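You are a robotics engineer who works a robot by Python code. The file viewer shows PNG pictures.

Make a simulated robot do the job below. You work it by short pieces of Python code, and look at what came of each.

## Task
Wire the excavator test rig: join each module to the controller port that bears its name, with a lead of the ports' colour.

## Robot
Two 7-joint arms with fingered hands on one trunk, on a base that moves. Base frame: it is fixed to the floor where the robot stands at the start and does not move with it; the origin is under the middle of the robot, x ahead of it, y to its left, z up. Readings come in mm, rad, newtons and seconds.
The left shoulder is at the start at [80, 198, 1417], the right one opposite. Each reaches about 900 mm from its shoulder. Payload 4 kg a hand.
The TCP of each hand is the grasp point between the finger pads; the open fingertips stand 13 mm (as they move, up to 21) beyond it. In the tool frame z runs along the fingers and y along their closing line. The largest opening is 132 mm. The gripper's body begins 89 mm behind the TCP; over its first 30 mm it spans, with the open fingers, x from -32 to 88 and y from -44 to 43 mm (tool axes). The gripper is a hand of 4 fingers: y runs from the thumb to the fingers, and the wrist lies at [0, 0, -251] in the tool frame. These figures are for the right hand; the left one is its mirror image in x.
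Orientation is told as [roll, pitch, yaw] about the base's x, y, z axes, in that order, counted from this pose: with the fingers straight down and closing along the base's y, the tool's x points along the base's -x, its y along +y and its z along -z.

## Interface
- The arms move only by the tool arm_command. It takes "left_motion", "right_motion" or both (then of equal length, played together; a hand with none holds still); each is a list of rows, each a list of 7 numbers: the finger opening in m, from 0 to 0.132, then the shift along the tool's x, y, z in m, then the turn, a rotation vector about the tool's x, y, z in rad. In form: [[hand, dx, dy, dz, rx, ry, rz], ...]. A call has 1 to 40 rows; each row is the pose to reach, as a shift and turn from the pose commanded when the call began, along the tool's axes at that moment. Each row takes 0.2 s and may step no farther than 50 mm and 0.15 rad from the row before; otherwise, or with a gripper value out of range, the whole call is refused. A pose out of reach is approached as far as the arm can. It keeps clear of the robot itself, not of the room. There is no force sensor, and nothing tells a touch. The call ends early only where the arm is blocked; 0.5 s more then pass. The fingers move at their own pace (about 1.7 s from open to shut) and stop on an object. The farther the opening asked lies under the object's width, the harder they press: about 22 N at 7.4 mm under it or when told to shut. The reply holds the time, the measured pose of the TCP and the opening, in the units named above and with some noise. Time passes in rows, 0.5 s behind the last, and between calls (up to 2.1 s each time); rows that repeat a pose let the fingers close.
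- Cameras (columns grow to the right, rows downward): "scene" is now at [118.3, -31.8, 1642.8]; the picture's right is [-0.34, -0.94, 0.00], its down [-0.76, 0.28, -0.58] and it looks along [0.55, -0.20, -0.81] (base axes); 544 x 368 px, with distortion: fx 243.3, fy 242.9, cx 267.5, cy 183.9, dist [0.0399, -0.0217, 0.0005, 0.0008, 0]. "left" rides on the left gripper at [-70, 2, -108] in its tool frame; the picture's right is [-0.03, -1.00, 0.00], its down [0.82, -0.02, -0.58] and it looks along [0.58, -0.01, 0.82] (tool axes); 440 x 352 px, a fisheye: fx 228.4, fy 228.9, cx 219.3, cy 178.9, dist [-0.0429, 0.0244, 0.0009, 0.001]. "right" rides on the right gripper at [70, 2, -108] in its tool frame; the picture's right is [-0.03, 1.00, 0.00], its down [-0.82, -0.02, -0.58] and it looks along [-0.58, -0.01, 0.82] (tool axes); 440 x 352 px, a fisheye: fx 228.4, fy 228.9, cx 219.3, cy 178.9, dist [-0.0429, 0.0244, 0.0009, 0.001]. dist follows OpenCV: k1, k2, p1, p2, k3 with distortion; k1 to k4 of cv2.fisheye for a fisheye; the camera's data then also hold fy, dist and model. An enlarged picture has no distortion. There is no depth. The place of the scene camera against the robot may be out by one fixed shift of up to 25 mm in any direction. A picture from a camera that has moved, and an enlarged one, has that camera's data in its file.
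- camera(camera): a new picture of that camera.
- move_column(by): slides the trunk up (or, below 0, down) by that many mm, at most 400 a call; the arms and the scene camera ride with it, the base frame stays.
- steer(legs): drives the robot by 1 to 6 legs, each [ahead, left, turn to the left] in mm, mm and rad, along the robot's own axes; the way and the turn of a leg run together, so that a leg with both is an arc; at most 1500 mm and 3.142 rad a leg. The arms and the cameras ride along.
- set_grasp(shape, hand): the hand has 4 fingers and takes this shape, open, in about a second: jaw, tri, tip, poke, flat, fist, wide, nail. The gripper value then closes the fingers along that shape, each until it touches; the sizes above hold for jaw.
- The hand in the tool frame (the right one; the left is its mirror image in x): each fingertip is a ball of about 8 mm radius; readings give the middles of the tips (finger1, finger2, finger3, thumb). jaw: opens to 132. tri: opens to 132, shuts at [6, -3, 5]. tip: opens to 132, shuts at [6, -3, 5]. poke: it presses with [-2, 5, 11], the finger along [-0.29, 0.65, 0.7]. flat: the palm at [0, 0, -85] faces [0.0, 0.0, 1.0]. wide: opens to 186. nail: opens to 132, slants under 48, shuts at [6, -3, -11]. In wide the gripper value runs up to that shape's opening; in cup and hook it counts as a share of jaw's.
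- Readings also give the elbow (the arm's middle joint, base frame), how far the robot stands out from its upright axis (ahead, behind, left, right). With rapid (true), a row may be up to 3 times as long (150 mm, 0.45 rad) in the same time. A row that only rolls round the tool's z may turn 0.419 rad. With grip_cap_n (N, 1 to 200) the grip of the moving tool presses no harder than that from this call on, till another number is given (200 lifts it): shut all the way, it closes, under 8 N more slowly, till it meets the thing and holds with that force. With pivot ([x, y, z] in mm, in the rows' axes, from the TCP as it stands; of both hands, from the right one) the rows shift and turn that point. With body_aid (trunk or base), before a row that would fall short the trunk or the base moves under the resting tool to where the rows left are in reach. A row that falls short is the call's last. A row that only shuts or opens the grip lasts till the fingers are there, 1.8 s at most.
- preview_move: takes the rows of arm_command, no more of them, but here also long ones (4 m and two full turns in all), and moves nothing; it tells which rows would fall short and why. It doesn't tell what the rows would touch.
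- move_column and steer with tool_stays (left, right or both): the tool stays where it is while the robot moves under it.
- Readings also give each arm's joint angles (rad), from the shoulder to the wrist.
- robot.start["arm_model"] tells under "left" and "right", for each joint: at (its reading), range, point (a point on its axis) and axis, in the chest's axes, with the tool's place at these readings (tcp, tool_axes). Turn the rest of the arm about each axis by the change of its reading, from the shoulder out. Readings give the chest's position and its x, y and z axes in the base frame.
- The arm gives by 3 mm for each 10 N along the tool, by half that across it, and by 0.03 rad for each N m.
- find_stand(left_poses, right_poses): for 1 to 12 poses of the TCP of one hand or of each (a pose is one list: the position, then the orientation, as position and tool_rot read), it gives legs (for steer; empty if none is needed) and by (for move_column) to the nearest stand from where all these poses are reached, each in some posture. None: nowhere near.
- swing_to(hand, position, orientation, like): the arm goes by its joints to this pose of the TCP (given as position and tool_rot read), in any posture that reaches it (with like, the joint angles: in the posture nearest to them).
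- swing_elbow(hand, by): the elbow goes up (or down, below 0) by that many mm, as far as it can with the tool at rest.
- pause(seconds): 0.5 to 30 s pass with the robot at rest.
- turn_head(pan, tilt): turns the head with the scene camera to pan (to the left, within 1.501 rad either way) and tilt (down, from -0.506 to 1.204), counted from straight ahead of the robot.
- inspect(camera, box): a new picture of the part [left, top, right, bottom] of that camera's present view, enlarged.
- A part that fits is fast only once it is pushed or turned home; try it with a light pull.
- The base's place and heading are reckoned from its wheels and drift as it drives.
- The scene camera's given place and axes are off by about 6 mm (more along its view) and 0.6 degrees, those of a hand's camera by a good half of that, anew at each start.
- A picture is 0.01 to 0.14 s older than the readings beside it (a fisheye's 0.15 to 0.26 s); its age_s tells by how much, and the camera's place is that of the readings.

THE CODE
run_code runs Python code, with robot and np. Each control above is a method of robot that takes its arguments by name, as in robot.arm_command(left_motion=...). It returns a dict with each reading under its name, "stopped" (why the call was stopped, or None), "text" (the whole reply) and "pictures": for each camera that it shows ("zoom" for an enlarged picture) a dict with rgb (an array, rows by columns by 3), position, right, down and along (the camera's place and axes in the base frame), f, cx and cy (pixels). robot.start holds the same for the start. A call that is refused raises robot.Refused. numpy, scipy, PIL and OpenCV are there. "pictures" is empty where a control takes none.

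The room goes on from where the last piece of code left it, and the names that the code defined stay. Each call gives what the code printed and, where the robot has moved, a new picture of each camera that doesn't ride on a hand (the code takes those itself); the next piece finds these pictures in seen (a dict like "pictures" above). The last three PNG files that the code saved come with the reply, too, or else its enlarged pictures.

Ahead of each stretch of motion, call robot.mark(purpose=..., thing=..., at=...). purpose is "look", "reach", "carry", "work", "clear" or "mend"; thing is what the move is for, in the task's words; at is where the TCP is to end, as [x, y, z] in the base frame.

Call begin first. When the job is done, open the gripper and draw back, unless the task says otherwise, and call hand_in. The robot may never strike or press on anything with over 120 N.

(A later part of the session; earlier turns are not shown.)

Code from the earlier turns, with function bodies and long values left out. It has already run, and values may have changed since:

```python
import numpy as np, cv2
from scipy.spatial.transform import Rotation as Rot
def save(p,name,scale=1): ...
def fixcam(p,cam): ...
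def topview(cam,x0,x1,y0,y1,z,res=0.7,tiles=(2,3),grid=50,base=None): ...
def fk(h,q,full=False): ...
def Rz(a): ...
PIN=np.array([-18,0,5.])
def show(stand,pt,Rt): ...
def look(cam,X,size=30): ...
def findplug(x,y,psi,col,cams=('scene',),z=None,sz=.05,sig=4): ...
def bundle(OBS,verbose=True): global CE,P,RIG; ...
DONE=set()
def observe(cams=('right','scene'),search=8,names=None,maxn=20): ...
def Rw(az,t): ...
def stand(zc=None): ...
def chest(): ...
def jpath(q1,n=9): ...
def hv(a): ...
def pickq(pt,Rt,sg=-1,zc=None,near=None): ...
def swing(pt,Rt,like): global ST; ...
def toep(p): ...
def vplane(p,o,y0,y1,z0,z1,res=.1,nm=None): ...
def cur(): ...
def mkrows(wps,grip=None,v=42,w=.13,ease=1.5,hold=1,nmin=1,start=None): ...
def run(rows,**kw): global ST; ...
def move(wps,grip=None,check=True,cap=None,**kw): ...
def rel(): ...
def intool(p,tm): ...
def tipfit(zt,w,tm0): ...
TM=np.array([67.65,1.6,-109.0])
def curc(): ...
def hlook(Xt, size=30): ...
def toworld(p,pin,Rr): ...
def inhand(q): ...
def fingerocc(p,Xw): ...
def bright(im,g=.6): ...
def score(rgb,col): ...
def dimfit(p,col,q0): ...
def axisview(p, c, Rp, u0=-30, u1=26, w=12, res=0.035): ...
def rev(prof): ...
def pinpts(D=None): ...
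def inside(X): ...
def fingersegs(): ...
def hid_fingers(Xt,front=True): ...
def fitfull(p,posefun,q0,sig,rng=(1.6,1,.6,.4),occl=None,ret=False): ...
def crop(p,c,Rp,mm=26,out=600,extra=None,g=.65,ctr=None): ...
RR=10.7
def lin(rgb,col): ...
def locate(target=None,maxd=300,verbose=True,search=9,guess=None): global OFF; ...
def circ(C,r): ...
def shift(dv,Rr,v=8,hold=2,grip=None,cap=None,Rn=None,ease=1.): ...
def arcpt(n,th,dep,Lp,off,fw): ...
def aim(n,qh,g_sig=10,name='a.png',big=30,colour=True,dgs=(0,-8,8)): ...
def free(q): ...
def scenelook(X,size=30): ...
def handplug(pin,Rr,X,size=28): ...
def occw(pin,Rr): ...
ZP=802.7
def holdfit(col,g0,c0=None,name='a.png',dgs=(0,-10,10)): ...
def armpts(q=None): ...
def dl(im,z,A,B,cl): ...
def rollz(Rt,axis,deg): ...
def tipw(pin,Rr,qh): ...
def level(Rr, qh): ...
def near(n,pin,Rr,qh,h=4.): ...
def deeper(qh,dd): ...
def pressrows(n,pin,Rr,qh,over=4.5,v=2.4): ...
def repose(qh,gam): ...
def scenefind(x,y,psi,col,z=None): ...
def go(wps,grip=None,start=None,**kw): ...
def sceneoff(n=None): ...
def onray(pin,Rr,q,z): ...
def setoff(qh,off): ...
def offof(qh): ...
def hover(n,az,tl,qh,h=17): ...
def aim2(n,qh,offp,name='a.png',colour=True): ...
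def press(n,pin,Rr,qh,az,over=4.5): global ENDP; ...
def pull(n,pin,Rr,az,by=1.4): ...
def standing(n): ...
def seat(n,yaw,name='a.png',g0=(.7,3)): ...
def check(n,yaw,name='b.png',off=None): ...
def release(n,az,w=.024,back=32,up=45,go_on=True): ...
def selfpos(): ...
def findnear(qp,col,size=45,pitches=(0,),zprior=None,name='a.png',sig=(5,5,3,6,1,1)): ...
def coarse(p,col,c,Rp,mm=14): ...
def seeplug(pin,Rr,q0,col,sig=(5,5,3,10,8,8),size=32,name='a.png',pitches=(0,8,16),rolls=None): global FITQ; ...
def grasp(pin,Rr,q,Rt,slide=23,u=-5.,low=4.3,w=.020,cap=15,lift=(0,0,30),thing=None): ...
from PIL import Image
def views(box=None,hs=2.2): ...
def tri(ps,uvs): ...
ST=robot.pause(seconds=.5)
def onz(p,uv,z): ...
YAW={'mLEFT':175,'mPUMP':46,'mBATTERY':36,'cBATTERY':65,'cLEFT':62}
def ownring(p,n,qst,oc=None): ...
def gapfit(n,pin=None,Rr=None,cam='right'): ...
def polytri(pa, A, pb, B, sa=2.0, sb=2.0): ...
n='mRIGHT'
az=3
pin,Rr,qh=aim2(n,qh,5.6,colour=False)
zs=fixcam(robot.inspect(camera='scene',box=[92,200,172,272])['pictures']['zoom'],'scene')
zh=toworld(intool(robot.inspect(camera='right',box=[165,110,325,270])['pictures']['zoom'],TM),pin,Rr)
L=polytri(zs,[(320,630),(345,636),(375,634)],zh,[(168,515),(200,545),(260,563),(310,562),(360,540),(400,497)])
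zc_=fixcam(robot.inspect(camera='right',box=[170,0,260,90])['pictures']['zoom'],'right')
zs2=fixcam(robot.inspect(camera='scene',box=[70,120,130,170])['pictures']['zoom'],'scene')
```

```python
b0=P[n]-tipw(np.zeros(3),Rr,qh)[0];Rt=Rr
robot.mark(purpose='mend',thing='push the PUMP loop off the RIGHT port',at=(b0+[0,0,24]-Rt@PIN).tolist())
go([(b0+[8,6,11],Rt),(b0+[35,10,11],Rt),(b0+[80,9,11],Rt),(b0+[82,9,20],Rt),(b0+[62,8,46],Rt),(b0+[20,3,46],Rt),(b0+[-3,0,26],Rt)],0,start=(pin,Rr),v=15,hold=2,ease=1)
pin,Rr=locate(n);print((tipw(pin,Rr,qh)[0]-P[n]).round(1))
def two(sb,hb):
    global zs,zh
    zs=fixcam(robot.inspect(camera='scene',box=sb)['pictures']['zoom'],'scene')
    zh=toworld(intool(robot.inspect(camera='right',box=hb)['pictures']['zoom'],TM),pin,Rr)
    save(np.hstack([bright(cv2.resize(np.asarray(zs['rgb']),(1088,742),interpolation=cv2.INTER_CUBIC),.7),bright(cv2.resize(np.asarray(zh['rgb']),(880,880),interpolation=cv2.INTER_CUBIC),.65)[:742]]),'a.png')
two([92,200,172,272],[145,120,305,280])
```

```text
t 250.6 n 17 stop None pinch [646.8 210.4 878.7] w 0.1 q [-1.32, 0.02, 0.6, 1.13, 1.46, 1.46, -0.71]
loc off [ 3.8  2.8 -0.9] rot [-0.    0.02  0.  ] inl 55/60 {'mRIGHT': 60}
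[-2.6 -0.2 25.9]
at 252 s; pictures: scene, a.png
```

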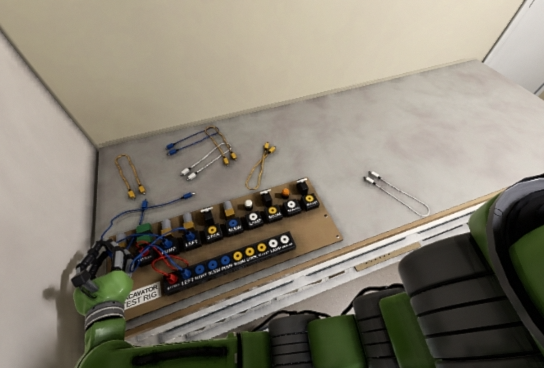

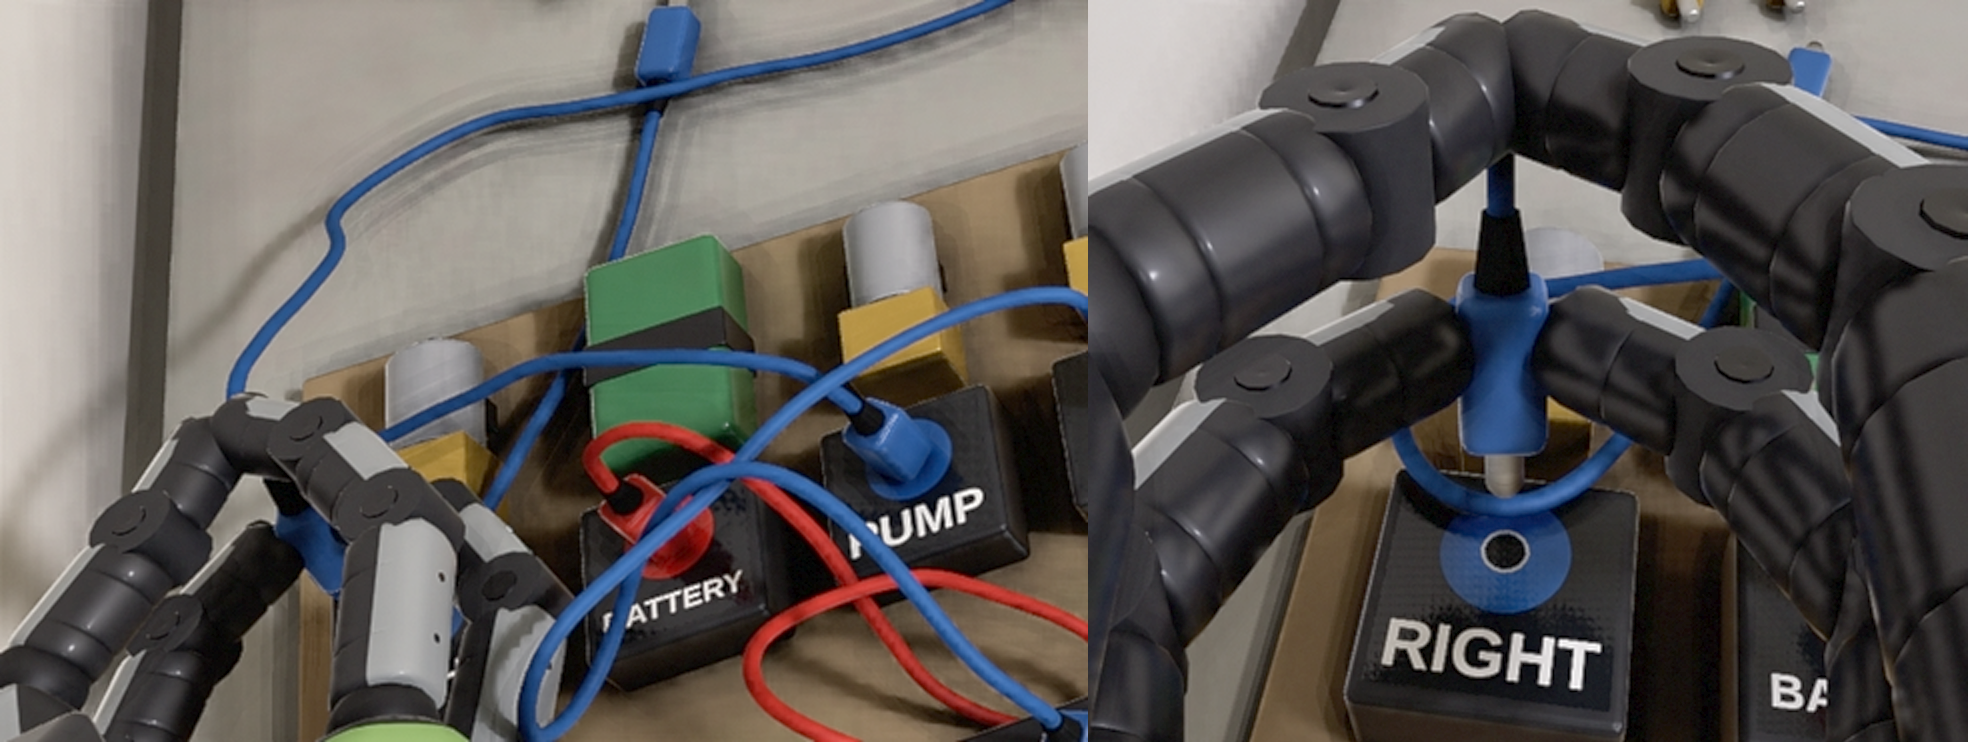

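```python
pin,Rr,qh=aim2(n,qh,5.4,colour=False)
Rn=level(Rr,qh);tg=P[n]+[-1,0,4]-tipw(np.zeros(3),Rn,qh)[0]
robot.mark(purpose='carry',thing='blue plug to the RIGHT module',at=(tg-Rn@PIN).tolist())
go([(tg+[-2,0,9],Rn),(tg,Rn)],0,start=(pin,Rr),v=6,w=.03,hold=2,ease=1)
pin,Rr,qh=aim2(n,qh,5.4,colour=False)
```

```text
inhand [-23.5   0.7   8.9  96.4  -0.5   1.2] (112, 122) pinch u,off [-5.  -0.6  4.5] | axis [-0.33 -0.01 -0.94] tilt 19.3 tip-port [-3.4 -0.2 26.7] pinch-port [ 0.5  0.6 51.3] OFF [ 3.8  2.9 -0.9]
  blended off 5.1 tip-port [-2.9 -0.2 26.1]
t 253.7 n 7 stop None pinch [647.6 213.7 856.7] w 0.1 q [-1.32, 0.04, 0.55, 1.09, 1.45, 1.44, -0.64]
inhand [-23.7   0.7   9.2  96.2  -0.4   1. ] (111, 122) pinch u,off [-5.2 -0.6  4.8] | axis [-0.33 -0.01 -0.94] tilt 19.1 tip-port [-3.4  0.7  4.2] pinch-port [ 0.1  1.6 29.1] OFF [ 1.5  3.4 -0.7]
  blended off 5.2 tip-port [-3.1  0.8  3.9]
at 254 s; pictures: scene, a.png
```

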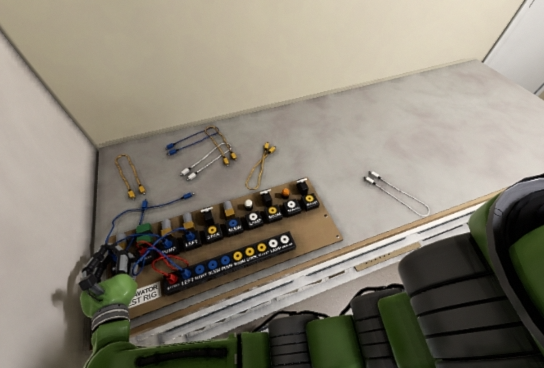

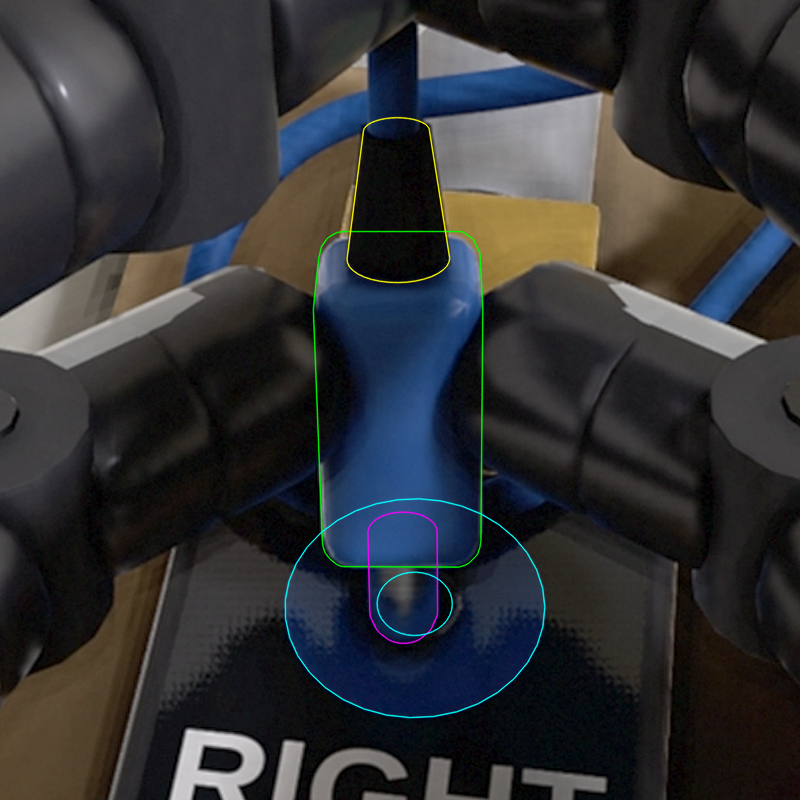

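```python
def pressrows(n,pin,Rr,qh,over=5.5,v=2.4):
    tip,u=tipw(pin,Rr,qh);r=pin-tip;rv=np.cross(u,[0,0,-1.]);th=np.arcsin(np.linalg.norm(rv));rv*=th/np.linalg.norm(rv);e=tip-P[n];ex=np.radians(2.5)/th
    def at(s,dep):return P[n]+[0,0,-dep]+Rot.from_rotvec(rv*s).apply(r)
    wps=[]
    if np.hypot(*e[:2])>1.5:wps+=[(at(0,-max(3.3,min(e[2],4.5))),Rr)]
    wps+=[(at(0,-1.8 if e[2]>2.5 else -e[2]+.3),Rr),(at(0,.3),Rr),(at(.5,1.2),Rr),(at(1+ex,2.4),Rr),(at(1+ex*.8,6.6+over),Rr)]
    return mkrows(wps,v=v,hold=2,start=(pin,Rr),ease=0),wps[-1][0],th
robot.mark(purpose='work',thing='blue plug into the RIGHT module port',at=(P[n]+[-5,0,17]-Rr@PIN).tolist())
g,pin,Rr=press(n,pin,Rr,qh,az,over=5.5)
```

```text
t 256.6 n 14 stop None pinch [642.  210.7 845.4] w 0.1 q [-1.33, 0.04, 0.53, 1.08, 1.43, 1.44, -0.6]
seat gap 0.88 [4.1 0.5 1.7] (64, 97) pinch-port [-6.2  0.3 18.9]
short of command [-0.1 -0.1  6.2] [[17.7, 5.6, 6.8], [-18.1, 10.5, 3.8], [-17.4, -8.8, 3.5], [19.1, -1.7, 3.5]]
at 257 s; pictures: scene, a.png
```

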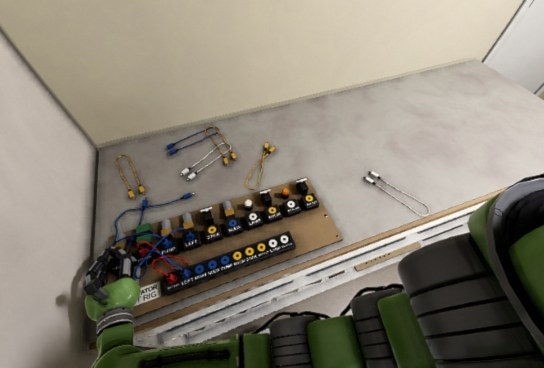

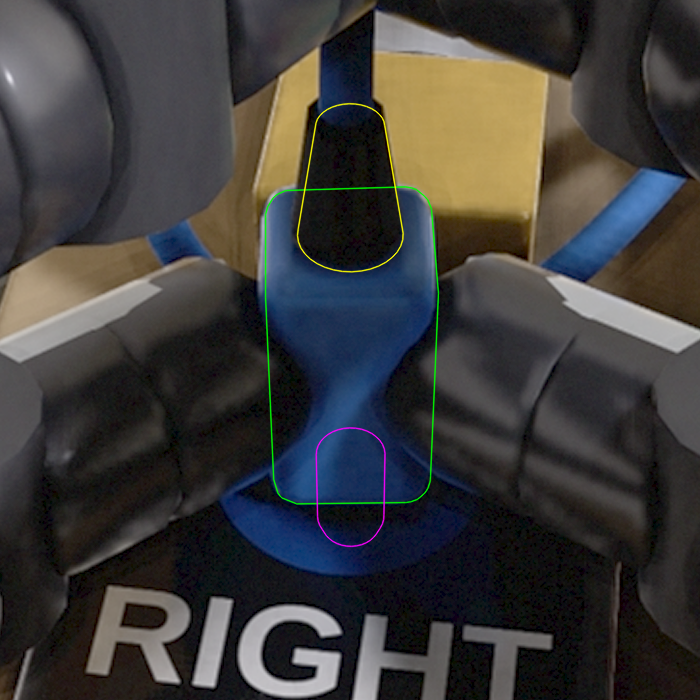

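```python
YAW[n]=az;im0=gapfit(n,pin,Rr)
g=pull(n,pin,Rr,az,by=2.0);print(ST['right_fingertips']);pin,Rr=locate(n);save(np.hstack([im0,gapfit(n,pin,Rr)]),'a.png')
```

```text
mRIGHT right gap 0.93 [4.  0.4 1.8] (64, 101) ring pts 25 elev 52 dist 161
t 257.9 n 6 stop None pinch [640.2 209.2 846.7] w 0.1 q [-1.33, 0.04, 0.54, 1.09, 1.43, 1.44, -0.61]
seat gap 0.87 [2.9 0.  2.6] (65, 100) pinch-port [-7.1 -0.3 20.7]
pull mm 0.18 hand rose 1.82
[[17.7, 5.6, 6.8], [-17.8, 10.2, 3.7], [-17.9, -10.1, 3.9], [17.8, -1.0, 4.7]]
loc off [ 0.5  3.  -0.1] rot [-0. -0.  0.] inl 15/15 {'mRIGHT': 15}
mRIGHT right gap 0.84 [2.6 0.1 2.7] (68, 100) ring pts 27 elev 52 dist 163
at 258 s; pictures: scene, b.png, a.png
```

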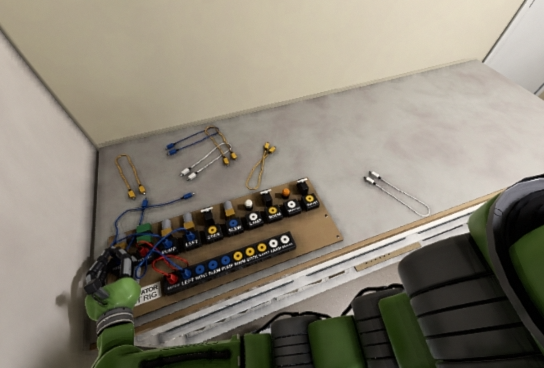

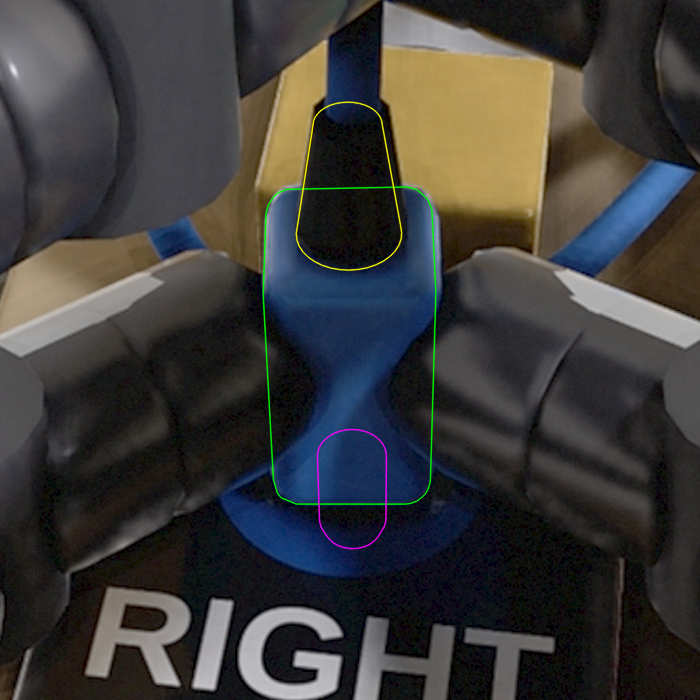

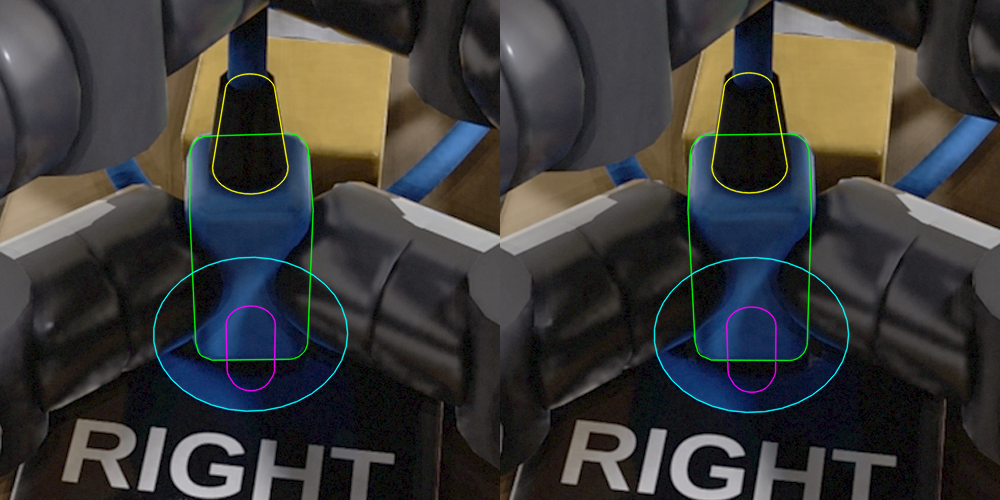

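```python
p1=look('scene',P[n]+[0,0,13],28);p1=dict(p1);p1['position']=p1['position']-sceneoff('mRIGHT');p2=handplug(pin,Rr,P[n]+[0,0,13],28)
st=standing(n)([.8,3,0,0])
save(np.hstack([crop(p1,*st,out=800,g=.45,extra=[circ(P[n],RR)]),crop(p2,*st,out=800,g=.4,extra=[circ(P[n],RR)])]),'a.png')
```

```text
at 258 s; pictures: a.png
```

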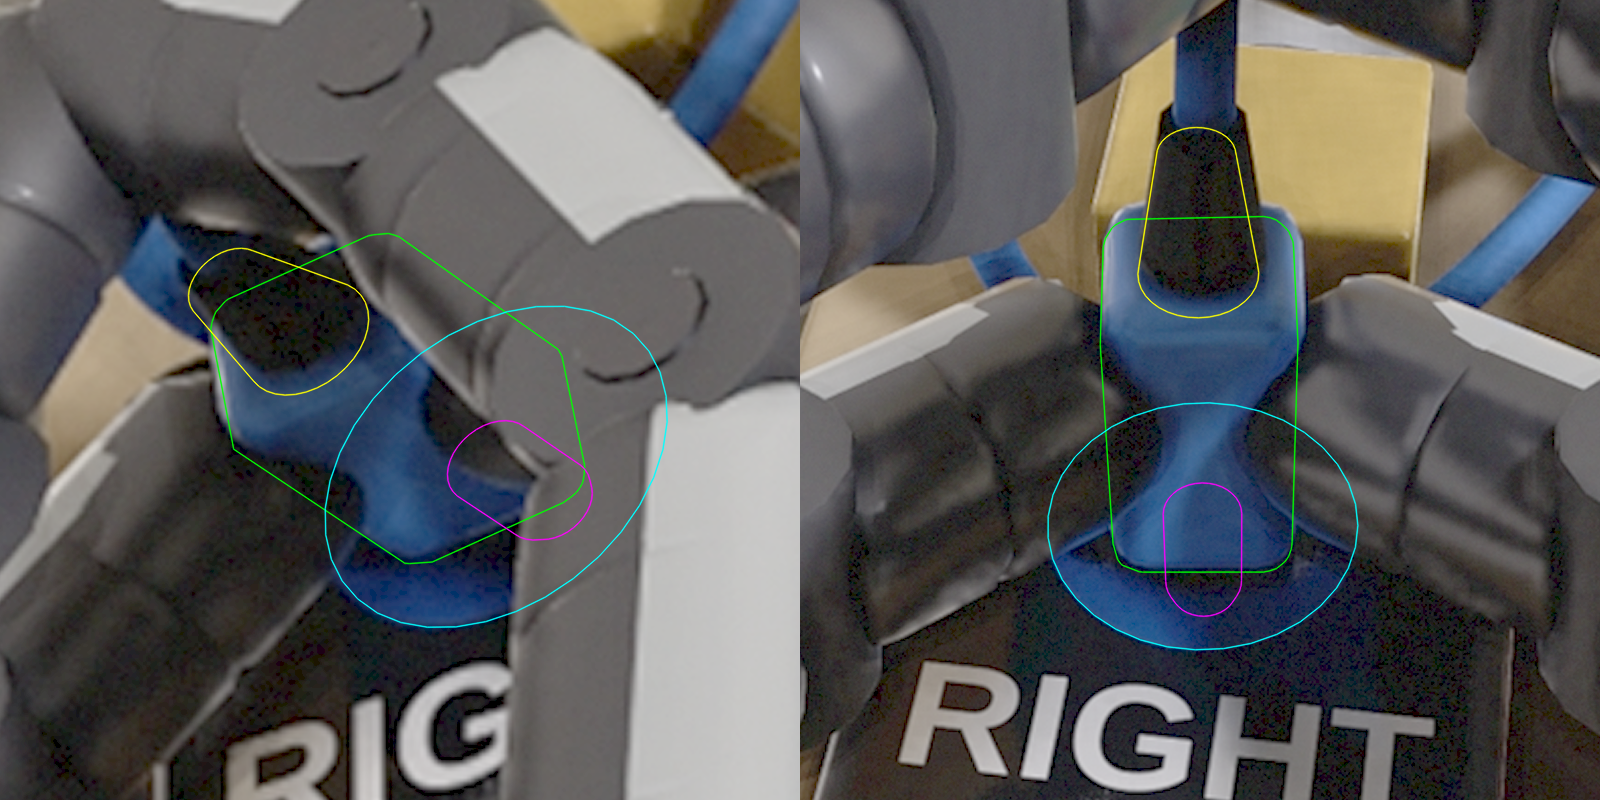

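```python
z0=curc()[0];shift([.5,0,1.6],Rr,v=2,ease=0);print((curc()[0]-z0).round(2),ST['right_fingertips'])
pin,Rr=locate(n);p2=handplug(pin,Rr,P[n]+[0,0,13],28);p1=dict(look('scene',P[n]+[0,0,13],28));p1['position']=p1['position']-sceneoff('mRIGHT')
save(np.hstack([crop(p1,*st,out=700,g=.45,extra=[circ(P[n],RR)]),crop(p2,*st,out=700,g=.4,extra=[circ(P[n],RR)])]),'a.png')
```

```text
t 258.6 n 3 stop None pinch [640.7 208.7 847.1] w 0.1 q [-1.33, 0.03, 0.54, 1.1, 1.44, 1.44, -0.61]
[-0.75 -0.69  0.1 ] [[17.7, 5.6, 6.8], [-17.8, 10.2, 3.7], [-18.6, -9.7, 5.1], [17.8, -1.0, 4.7]]
no rings
at 259 s; pictures: scene, a.png
```

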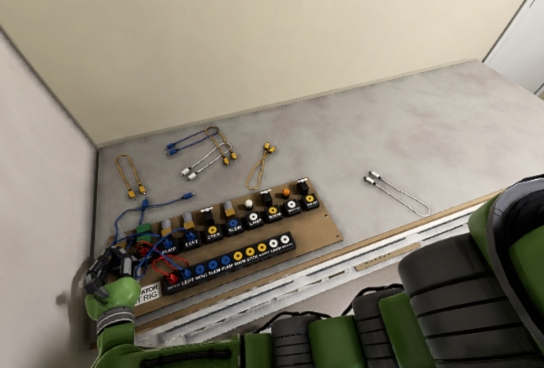

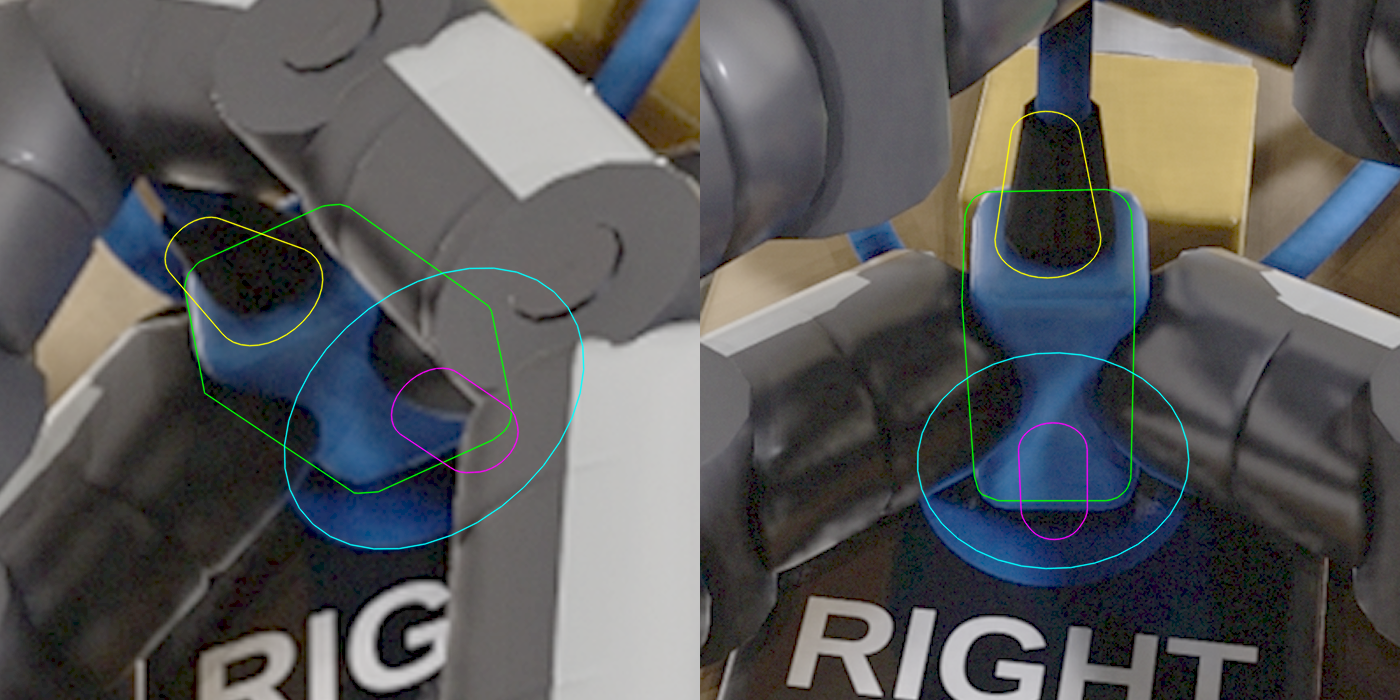

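```python
p,Rc_=cur();zt=Rc_[:,2];e=p-zt*45+[0,0,30]
robot.mark(purpose='clear',thing='plug in the RIGHT module port',at=(e-Rc_@PIN).tolist())
run([[.022,0,0,0,0,0,0]]*2);pin,Rr=locate(n);im0=gapfit(n,pin,Rr);DONE.add(n)
run(mkrows([(p-zt*25+[0,0,4],Rc_),(e,Rc_)],grip=.022,v=26,hold=0,ease=1))
save(im0,'b.png');topview('scene',520,930,-120,300,ZP,0.45,(2,2))[0].save('t.png')
```

```text
t 259.8 n 2 stop None pinch [641.3 209.  848.4] w 22.0 q [-1.33, 0.03, 0.55, 1.1, 1.44, 1.44, -0.62]
loc off [ 3.   2.7 -2.1] rot [-0.02  0.02  0.  ] inl 50/51 {'mRIGHT': 51}
mRIGHT right gap 1.01 [2.2 1.4 2.8] (107, 143) ring pts 83 elev 53 dist 162
t 261.6 n 4 stop None pinch [597.8 206.  889. ] w 22.1 q [-1.42, -0.07, 0.65, 1.21, 1.39, 1.59, -0.78]
at 262 s; pictures: scene, b.png, t.png
```

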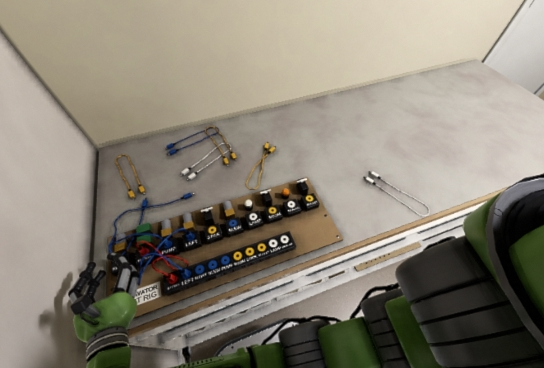

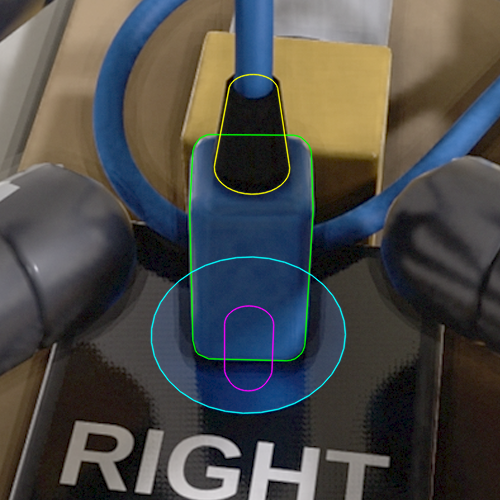

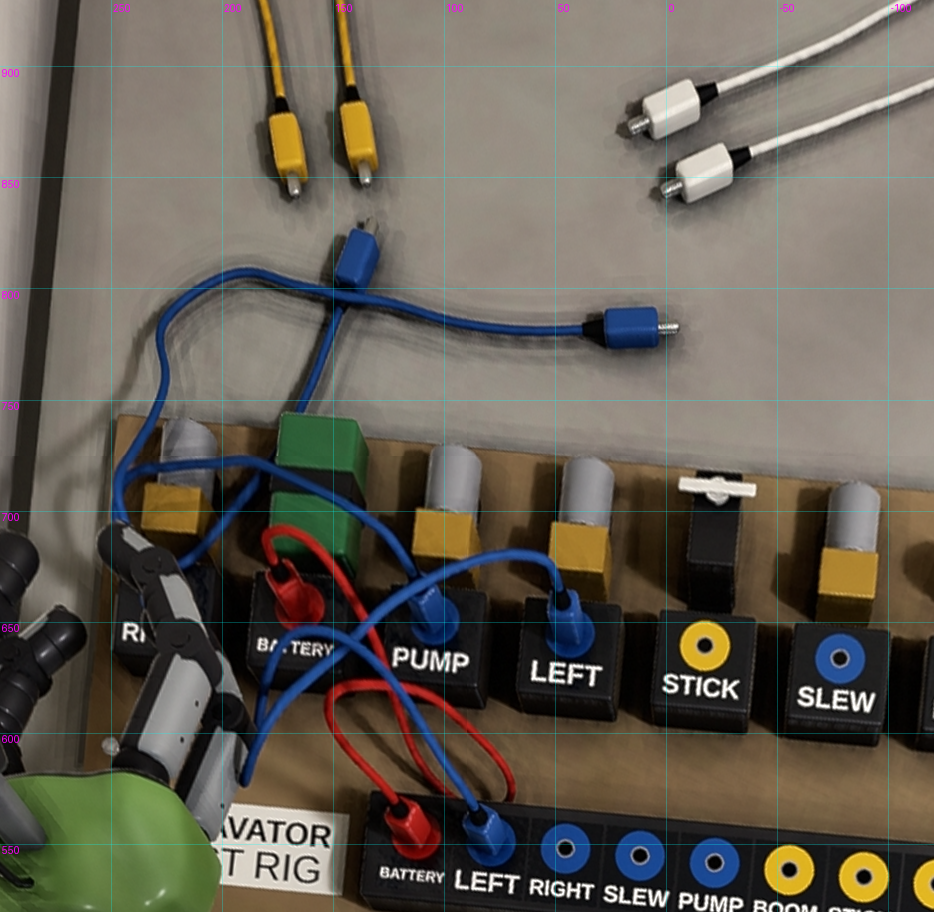

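```python
qs=scenefind(782,15,-90,'b');c,Rp=free(qs);d=Rp[:,0];Rg=Rw(qs[3]+180,0);pre=c-30*d+[0,0,30]
def jpath(q1,n=9,qa=None):
    c,Rc=chest();qa=np.array(ST['right_joint angles']) if qa is None else qa
    for u in np.linspace(0,1,n):
        p,Rr,pts,_=fk('right',qa+(q1-qa)*u,True);print((c+Rc@(p+Rr@PIN)).round(),'z',np.round(Rc@Rr[:,2],2).tolist(),'wrist',(c+Rc@pts[5]).round(),'elbow',(c+Rc@pts[3]).round())
tgt=pre+[0,0,70];qn=np.array(ST['right_joint angles'])
mid=np.array([640,90,1010.]);Rm=Rw(15,62);qm=pickq(mid,Rm,1,near=qn);q1=pickq(tgt,Rg,-1,near=qm);print(qm.round(2),q1.round(2));jpath(q1,9,qm)
print();print(show(stand(),pre,Rg))
for a_z in(30,40,50):print(a_z,show(stand(),P['cRIGHT']+[0,0,20],Rw(a_z,78)))
```

```text
scene plug [782.5  16.  802.7 -88.   -0.4   0.8] (117, 178)
[-1.03 -0.12  0.64  1.98  1.97  1.86 -1.78] [-0.57  0.84  0.54  0.47  0.88 -2.35  1.32]
[ 640.   89. 1010.] z [0.85, 0.23, -0.47] wrist [ 429.   33. 1146.] elbow [ 304. -137.  923.]
[ 731.   77. 1113.] z [1.0, 0.06, -0.03] wrist [ 476.   61. 1140.] elbow [ 330. -115.  935.]
[ 766.  108. 1218.] z [0.92, 0.1, 0.38] wrist [ 523.   83. 1136.] elbow [357. -97. 950.]
[ 766.  188. 1276.] z [0.71, 0.35, 0.6] wrist [ 571.   97. 1135.] elbow [385. -82. 969.]
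[ 760.  283. 1256.] z [0.5, 0.7, 0.52] wrist [ 619.  104. 1136.] elbow [413. -72. 992.]
[ 761.  342. 1162.] z [0.33, 0.93, 0.14] wrist [ 665.  104. 1139.] elbow [ 441.  -67. 1017.]
[ 771.  321. 1033.] z [0.21, 0.9, -0.38] wrist [ 708.   97. 1144.] elbow [ 467.  -66. 1046.]
[780. 211. 930.] z [0.11, 0.56, -0.82] wrist [ 747.   84. 1150.] elbow [ 491.  -69. 1076.]
[781.  46. 902.] z [-0.0, -0.0, -1.0] wrist [ 781.   64. 1159.] elbow [ 512.  -76. 1109.]

 0.23 [-0.6, 0.9, 0.0, 0.8, 2.3, 2.3, 2.8]         0.57 [-0.6, 0.8, 0.3, 0.6, 0.8, -2.2, 1.2]       
30  0.37 [-1.1, -0.8, 0.4, 2.1, 1.9, 0.7, -0.7]       0.16 [-1.1, -0.8, 0.4, 2.1, -0.9, -0.7, 2.8]     
40  0.11 [-0.9, -1.0, 0.7, 1.9, 2.8, 0.2, -1.3]       0.37 [-0.9, -0.7, 0.2, 2.2, -0.1, -0.3, 1.9]     
50  0.31 [-0.6, -0.8, 0.3, 2.1, -2.3, 0.6, -2.7]      0.38 [-0.6, -0.8, 0.3, 2.1, 1.1, -0.6, 0.7]
at 262 s; pictures: 1378_zoom.png
```

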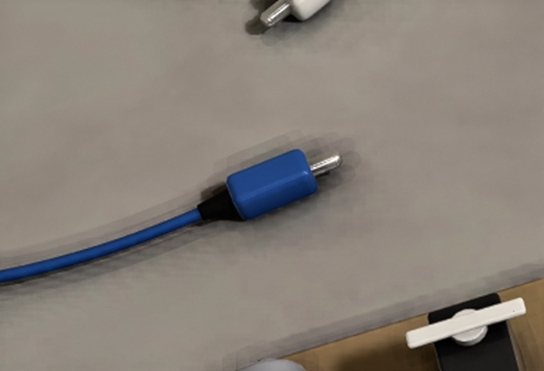

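```python
up=np.array([575,195,975.]);Ru=Rw(8,76);qu=pickq(up,Ru,1,near=qn);print(qu.round(2))
for mid,Rm in[(np.array([640,50,990.]),Rw(72,62)),(np.array([680,40,980.]),Rw(75,50))]:
    qm=pickq(mid,Rm,-1,near=qu);print(qm.round(2));jpath(qm,7,qu)
```

```text
[-1.44 -0.13  0.71  1.52  1.47  1.67 -1.11]
[-0.26 -0.23  0.84  1.74  1.54 -1.97  1.53]
[575. 194. 974.] z [0.96, 0.13, -0.24] wrist [ 333.  160. 1054.] elbow [ 271. -114.  931.]
[ 648.  193. 1101.] z [0.95, 0.23, 0.2] wrist [ 401.  130. 1066.] elbow [ 289. -123.  932.]
[ 661.  196. 1197.] z [0.76, 0.4, 0.52] wrist [ 460.   86. 1079.] elbow [ 304. -134.  933.]
[ 641.  205. 1229.] z [0.49, 0.64, 0.59] wrist [ 508.   33. 1091.] elbow [ 317. -148.  934.]
[ 622.  202. 1188.] z [0.29, 0.87, 0.4] wrist [ 543.  -27. 1103.] elbow [ 326. -164.  935.]
[ 624.  158. 1095.] z [0.22, 0.98, -0.01] wrist [ 565.  -92. 1115.] elbow [ 332. -181.  936.]
[640.  50. 990.] z [0.27, 0.84, -0.47] wrist [ 573. -157. 1126.] elbow [ 334. -198.  937.]
[-0.29 -0.02  0.89  1.48  1.59 -2.24  1.66]
[575. 194. 974.] z [0.96, 0.13, -0.24] wrist [ 333.  160. 1054.] elbow [ 271. -114.  931.]
[ 648.  211. 1112.] z [0.94, 0.26, 0.23] wrist [ 404.  140. 1071.] elbow [ 293. -113.  937.]
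[ 658.  232. 1212.] z [0.7, 0.46, 0.54] wrist [ 471.  106. 1089.] elbow [ 316. -116.  943.]
[ 637.  252. 1237.] z [0.4, 0.72, 0.57] wrist [ 529.   59. 1106.] elbow [ 339. -125.  949.]
[ 626.  246. 1183.] z [0.17, 0.94, 0.3] wrist [ 576.    0. 1124.] elbow [ 361. -140.  956.]
[ 643.  181. 1080.] z [0.12, 0.98, -0.17] wrist [ 611.  -66. 1141.] elbow [ 380. -160.  962.]
[680.  40. 980.] z [0.2, 0.74, -0.64] wrist [ 632. -139. 1159.] elbow [ 394. -185.  970.]
at 262 s; pictures: none, as the robot has not moved
```

```python
for up,Ru,mid,Rm in[((590,140,985),Rw(22,88),(640,40,985),Rw(62,80)),((600,120,1000),Rw(28,92),(660,40,990),Rw(62,78))]:
    up=np.array(up,float);mid=np.array(mid,float)
    qu=pickq(up,Ru,1,near=qn);qm=pickq(mid,Rm,-1,near=qu);print(qu.round(2),qm.round(2));jpath(qm,6,qu)
    rows=mkrows([(cur()[0]+[-12,-5,60],Rw(6,80)),(up,Ru)],.021,v=36,hold=0);print(len(rows),robot.preview_move(right_motion=rows)['text'][:100])
```

```text
[-1.28 -0.54  0.75  1.79  1.71  1.06 -0.88] [-0.21 -0.55  0.84  1.81  1.47 -1.38  1.08]
[590. 139. 985.] z [0.93, 0.37, -0.04] wrist [ 353.   43. 1012.] elbow [ 243. -227.  918.]
[ 628.  131. 1074.] z [0.85, 0.44, 0.28] wrist [ 405.   16. 1019.] elbow [ 241. -224.  919.]
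[ 635.  126. 1124.] z [0.7, 0.56, 0.45] wrist [ 450.  -23. 1026.] elbow [ 240. -221.  920.]
[ 632.  122. 1122.] z [0.55, 0.73, 0.41] wrist [ 485.  -70. 1033.] elbow [ 241. -218.  921.]
[ 634.  100. 1069.] z [0.47, 0.86, 0.18] wrist [ 510. -123. 1040.] elbow [ 242. -215.  923.]
[640.  40. 985.] z [0.46, 0.87, -0.17] wrist [ 523. -180. 1047.] elbow [ 243. -213.  924.]
6 every row is in reach
right fingertips at the last pose, as now bent (base frame): [[599.0, 123.0, 1
[-1.13 -0.6   0.67  1.93  1.93  0.77 -0.89] [-0.21 -0.34  0.64  1.89  1.44 -1.47  1.22]
[ 600.  119. 1000.] z [0.88, 0.47, 0.03] wrist [ 373.   -1. 1009.] elbow [ 225. -253.  915.]
[ 623.  115. 1092.] z [0.79, 0.51, 0.35] wrist [ 417.  -19. 1018.] elbow [ 228. -237.  912.]
[ 620.  118. 1140.] z [0.61, 0.62, 0.5] wrist [ 458.  -47. 1028.] elbow [ 236. -223.  911.]
[ 618.  122. 1132.] z [0.46, 0.78, 0.43] wrist [ 494.  -83. 1039.] elbow [ 248. -213.  910.]
[ 633.  104. 1074.] z [0.41, 0.89, 0.17] wrist [ 523. -128. 1050.] elbow [ 262. -209.  910.]
[660.  40. 990.] z [0.46, 0.86, -0.21] wrist [ 544. -178. 1061.] elbow [ 278. -209.  910.]
7 every row is in reach
right fingertips at the last pose, as now bent (base frame): [[608.0, 103.0, 1
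at 262 s; pictures: scene
```

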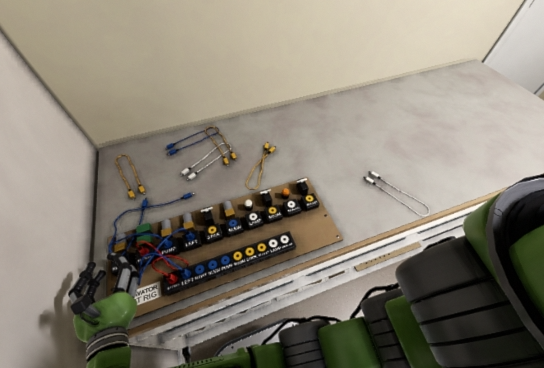

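```python
pin,Rr=curc();two([85,235,175,310],[220,90,440,352])
```

```text
at 262 s; pictures: a.png
```

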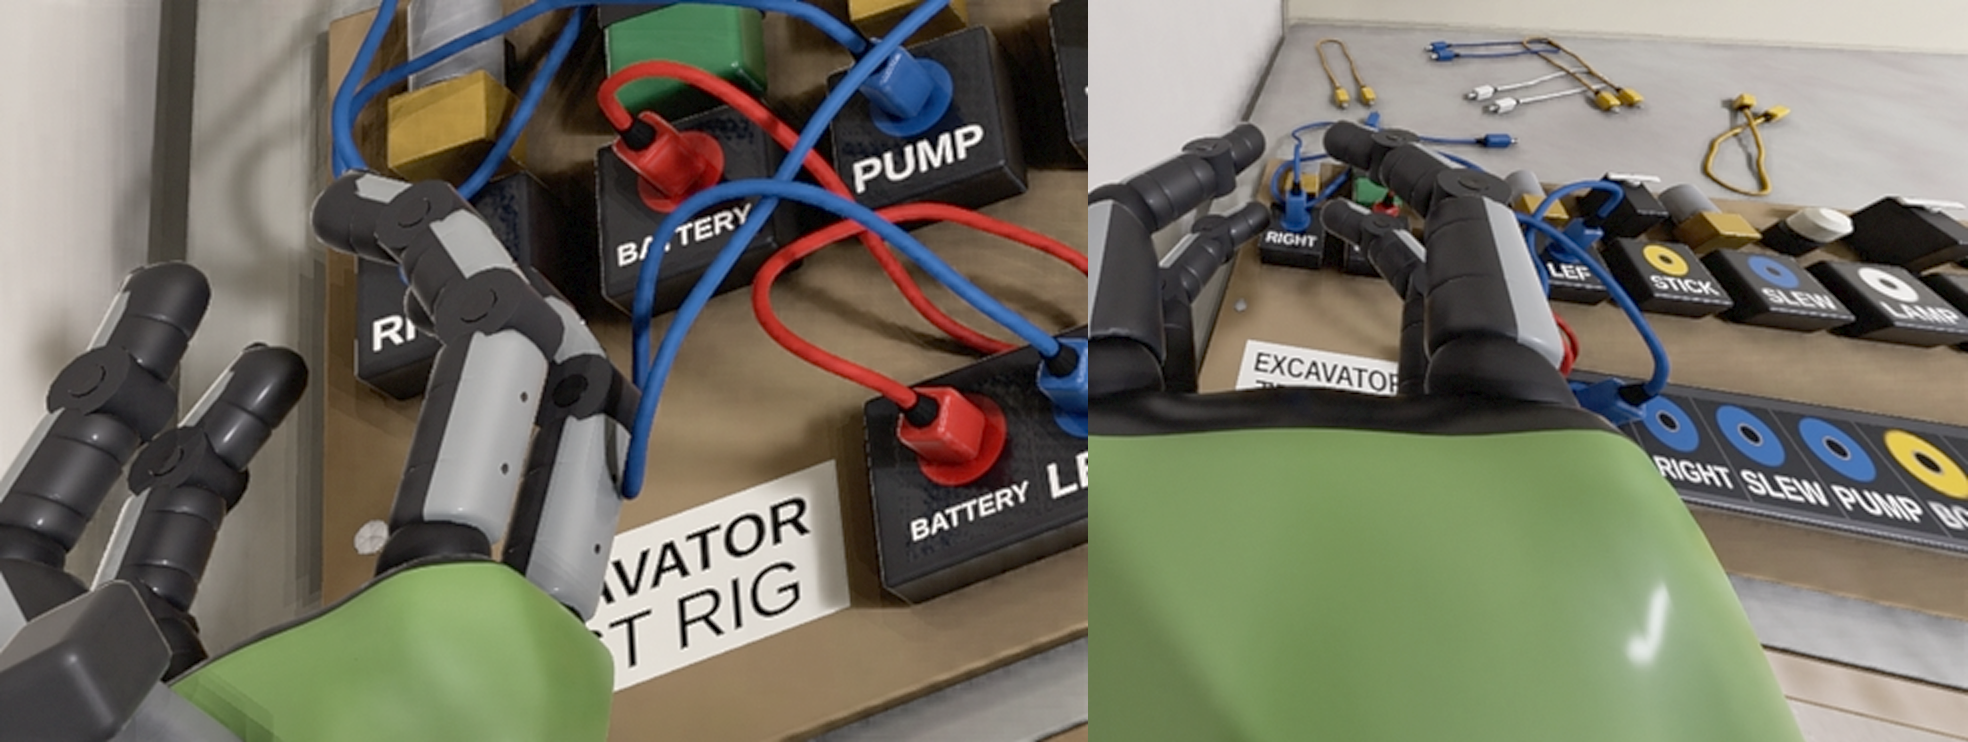

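```python
robot.mark(purpose='reach',thing='second plug of the blue RIGHT lead',at=(pre-Rg@PIN).tolist())
up=np.array([590,140,1020.]);Ru=Rw(22,88);mid=np.array([660,35,1000.]);Rm=Rw(64,76)
go([(cur()[0]+[-10,2,85],Rw(5,80)),(up,Ru)],.020,v=40,hold=0)
qm=pickq(mid,Rm,-1,near=np.array(ST['right_joint angles']));swing(mid,Rm,qm)
go([((740,35,930),Rw(80,30)),(pre+[0,0,25],Rg),(pre,Rg)],.020,v=38,hold=2)
pin,Rr,q=findnear(qs,'b');print(q.round(1),pin.round(1))
```

```text
t 263.6 n 7 stop None pinch [ 588.9  141.8 1019.3] w 20.1 q [-1.29, -0.56, 0.86, 1.8, 1.75, 1.13, -1.0]
t 267.8 stop None right [658.4, 34.2, 1018.6] [0.0, 1.323, -2.024] w 20.1 q [-0.192, -0.464, 0.942, 1.717, 1.487, -1.548, 1.225]
t 271.3 n 15 stop None pinch [784.3  48.  833.6] w 20.1 q [-0.58, 0.82, 0.37, 0.57, 0.77, -2.18, 1.22]
plug [777.   14.1 802.6 -87.9   0.9   0.6] (109, 141)
height over plug: by size 33.6, by reading 30.3
[777.1  15.8 804.7 -87.9   0.9   0.6] [783.2  52.3 836.1]
at 271 s; pictures: scene, a.png
```

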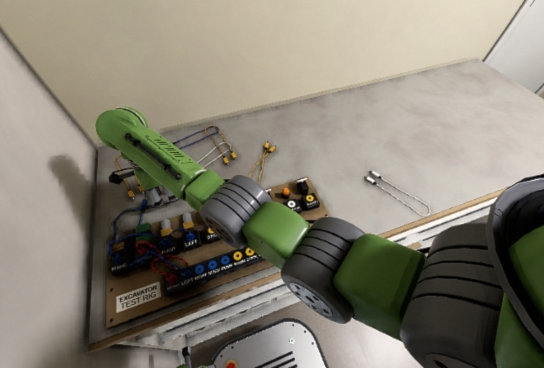

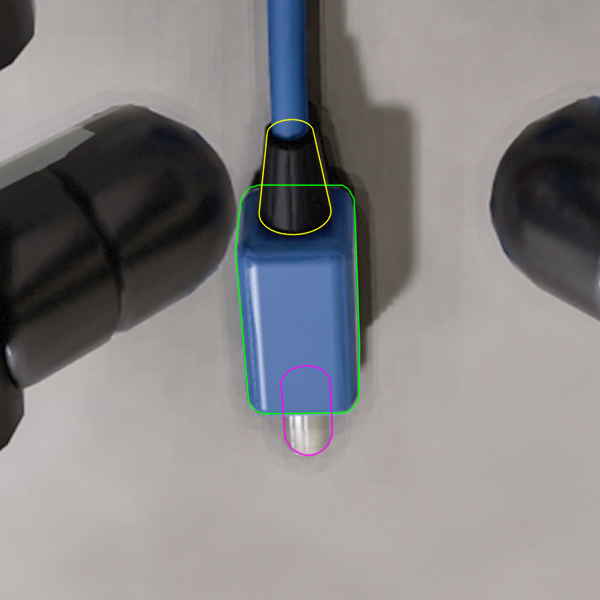

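```python
Rg=Rw(q[3]+180,0);robot.mark(purpose='reach',thing='second plug of the blue RIGHT lead',at=(q[:3]+[0,0,4]-Rg@PIN).tolist())
grasp(pin,Rr,q,Rg,slide=0,lift=(-3,0,50),thing='blue plug to the controller port RIGHT')
qh=holdfit('b',90)
```

```text
t 274.2 n 10 stop None pinch [777.6  16.2 809. ] w 3.8 q [-0.53, 0.68, 0.44, 0.64, 0.77, -2.19, 1.18]
short [-0.4 -0.3  2.4] [[18.5, 7.9, 5.2], [-18.1, 11.2, 5.0], [-17.3, -14.0, 4.1], [18.4, -8.8, 4.8]]
t 275.8 n 7 stop None pinch [773.9  13.9 854.8] w 0.0 q [-0.53, 0.66, 0.56, 0.65, 0.89, -2.37, 1.3]
[[18.0, 3.7, 6.1], [-18.2, 8.8, 4.8], [-18.5, -13.4, 4.6], [18.1, -4.2, 6.2]]
inhand [-22.2  -2.1  12.2  89.4  -3.   -0.2] (100, 116) pinch u,off [-4.4  1.9  7.2]
at 277 s; pictures: scene, a.png
```

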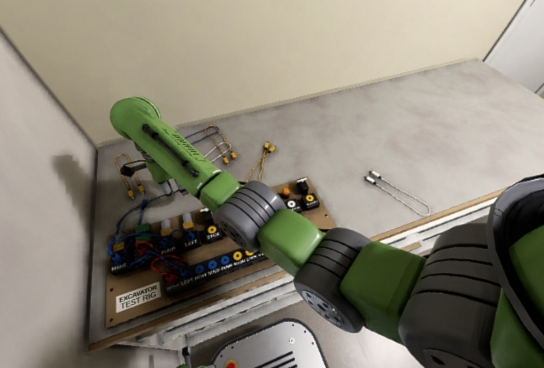

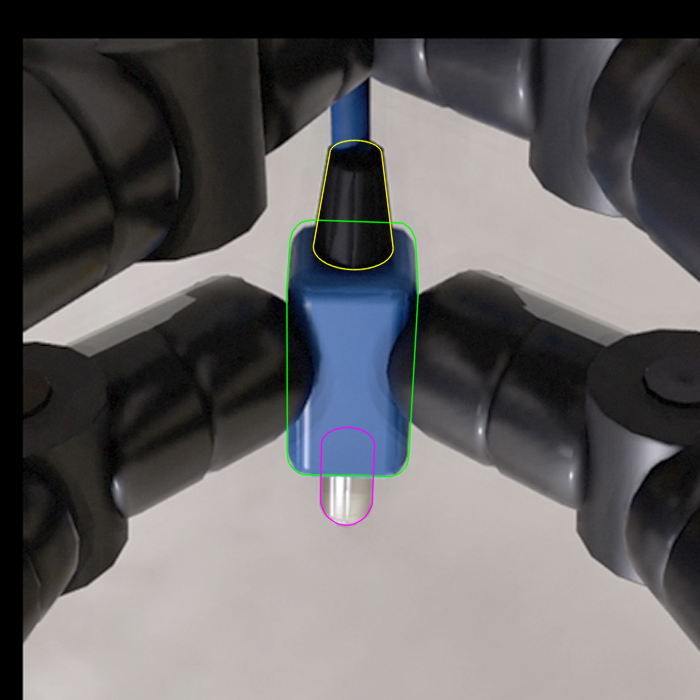

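```python
n='cRIGHT';az=64;qh=setoff(qh,6.);hov,Rt=hover(n,az,78,qh);hov=hov-np.array([2,0,-2])
wps=[((755,15,930),Rw(88,12)),((680,22,985),Rw(80,38)),((580,28,960),Rw(68,66)),(hov+[0,-5,25],Rt),(hov,Rt)]
robot.mark(purpose='carry',thing='blue plug to the controller port RIGHT',at=(hov-Rt@PIN).tolist())
go(wps,0,v=32,hold=2)
pin,Rr,qh=aim2(n,qh,6.);views(None,2)
```

```text
t 281.4 n 17 stop None pinch [534.6  41.8 873.7] w 0.0 q [-0.29, -0.88, 0.66, 1.93, 1.52, -1.14, 0.59]
inhand [-21.3  -2.   11.3  89.6  -1.6  -0.4] (105, 116) pinch u,off [-3.4  1.9  6.3] | axis [-0.07 -0.19 -0.98] tilt 11.5 tip-port [-2.7  2.  22.3] pinch-port [-2.2 -0.  46.1] OFF [ 0.3 -0.3 -2. ]
  blended off 6.1 tip-port [-2.8  1.9 22.5]
at 281 s; pictures: scene, a.png, h.png
```

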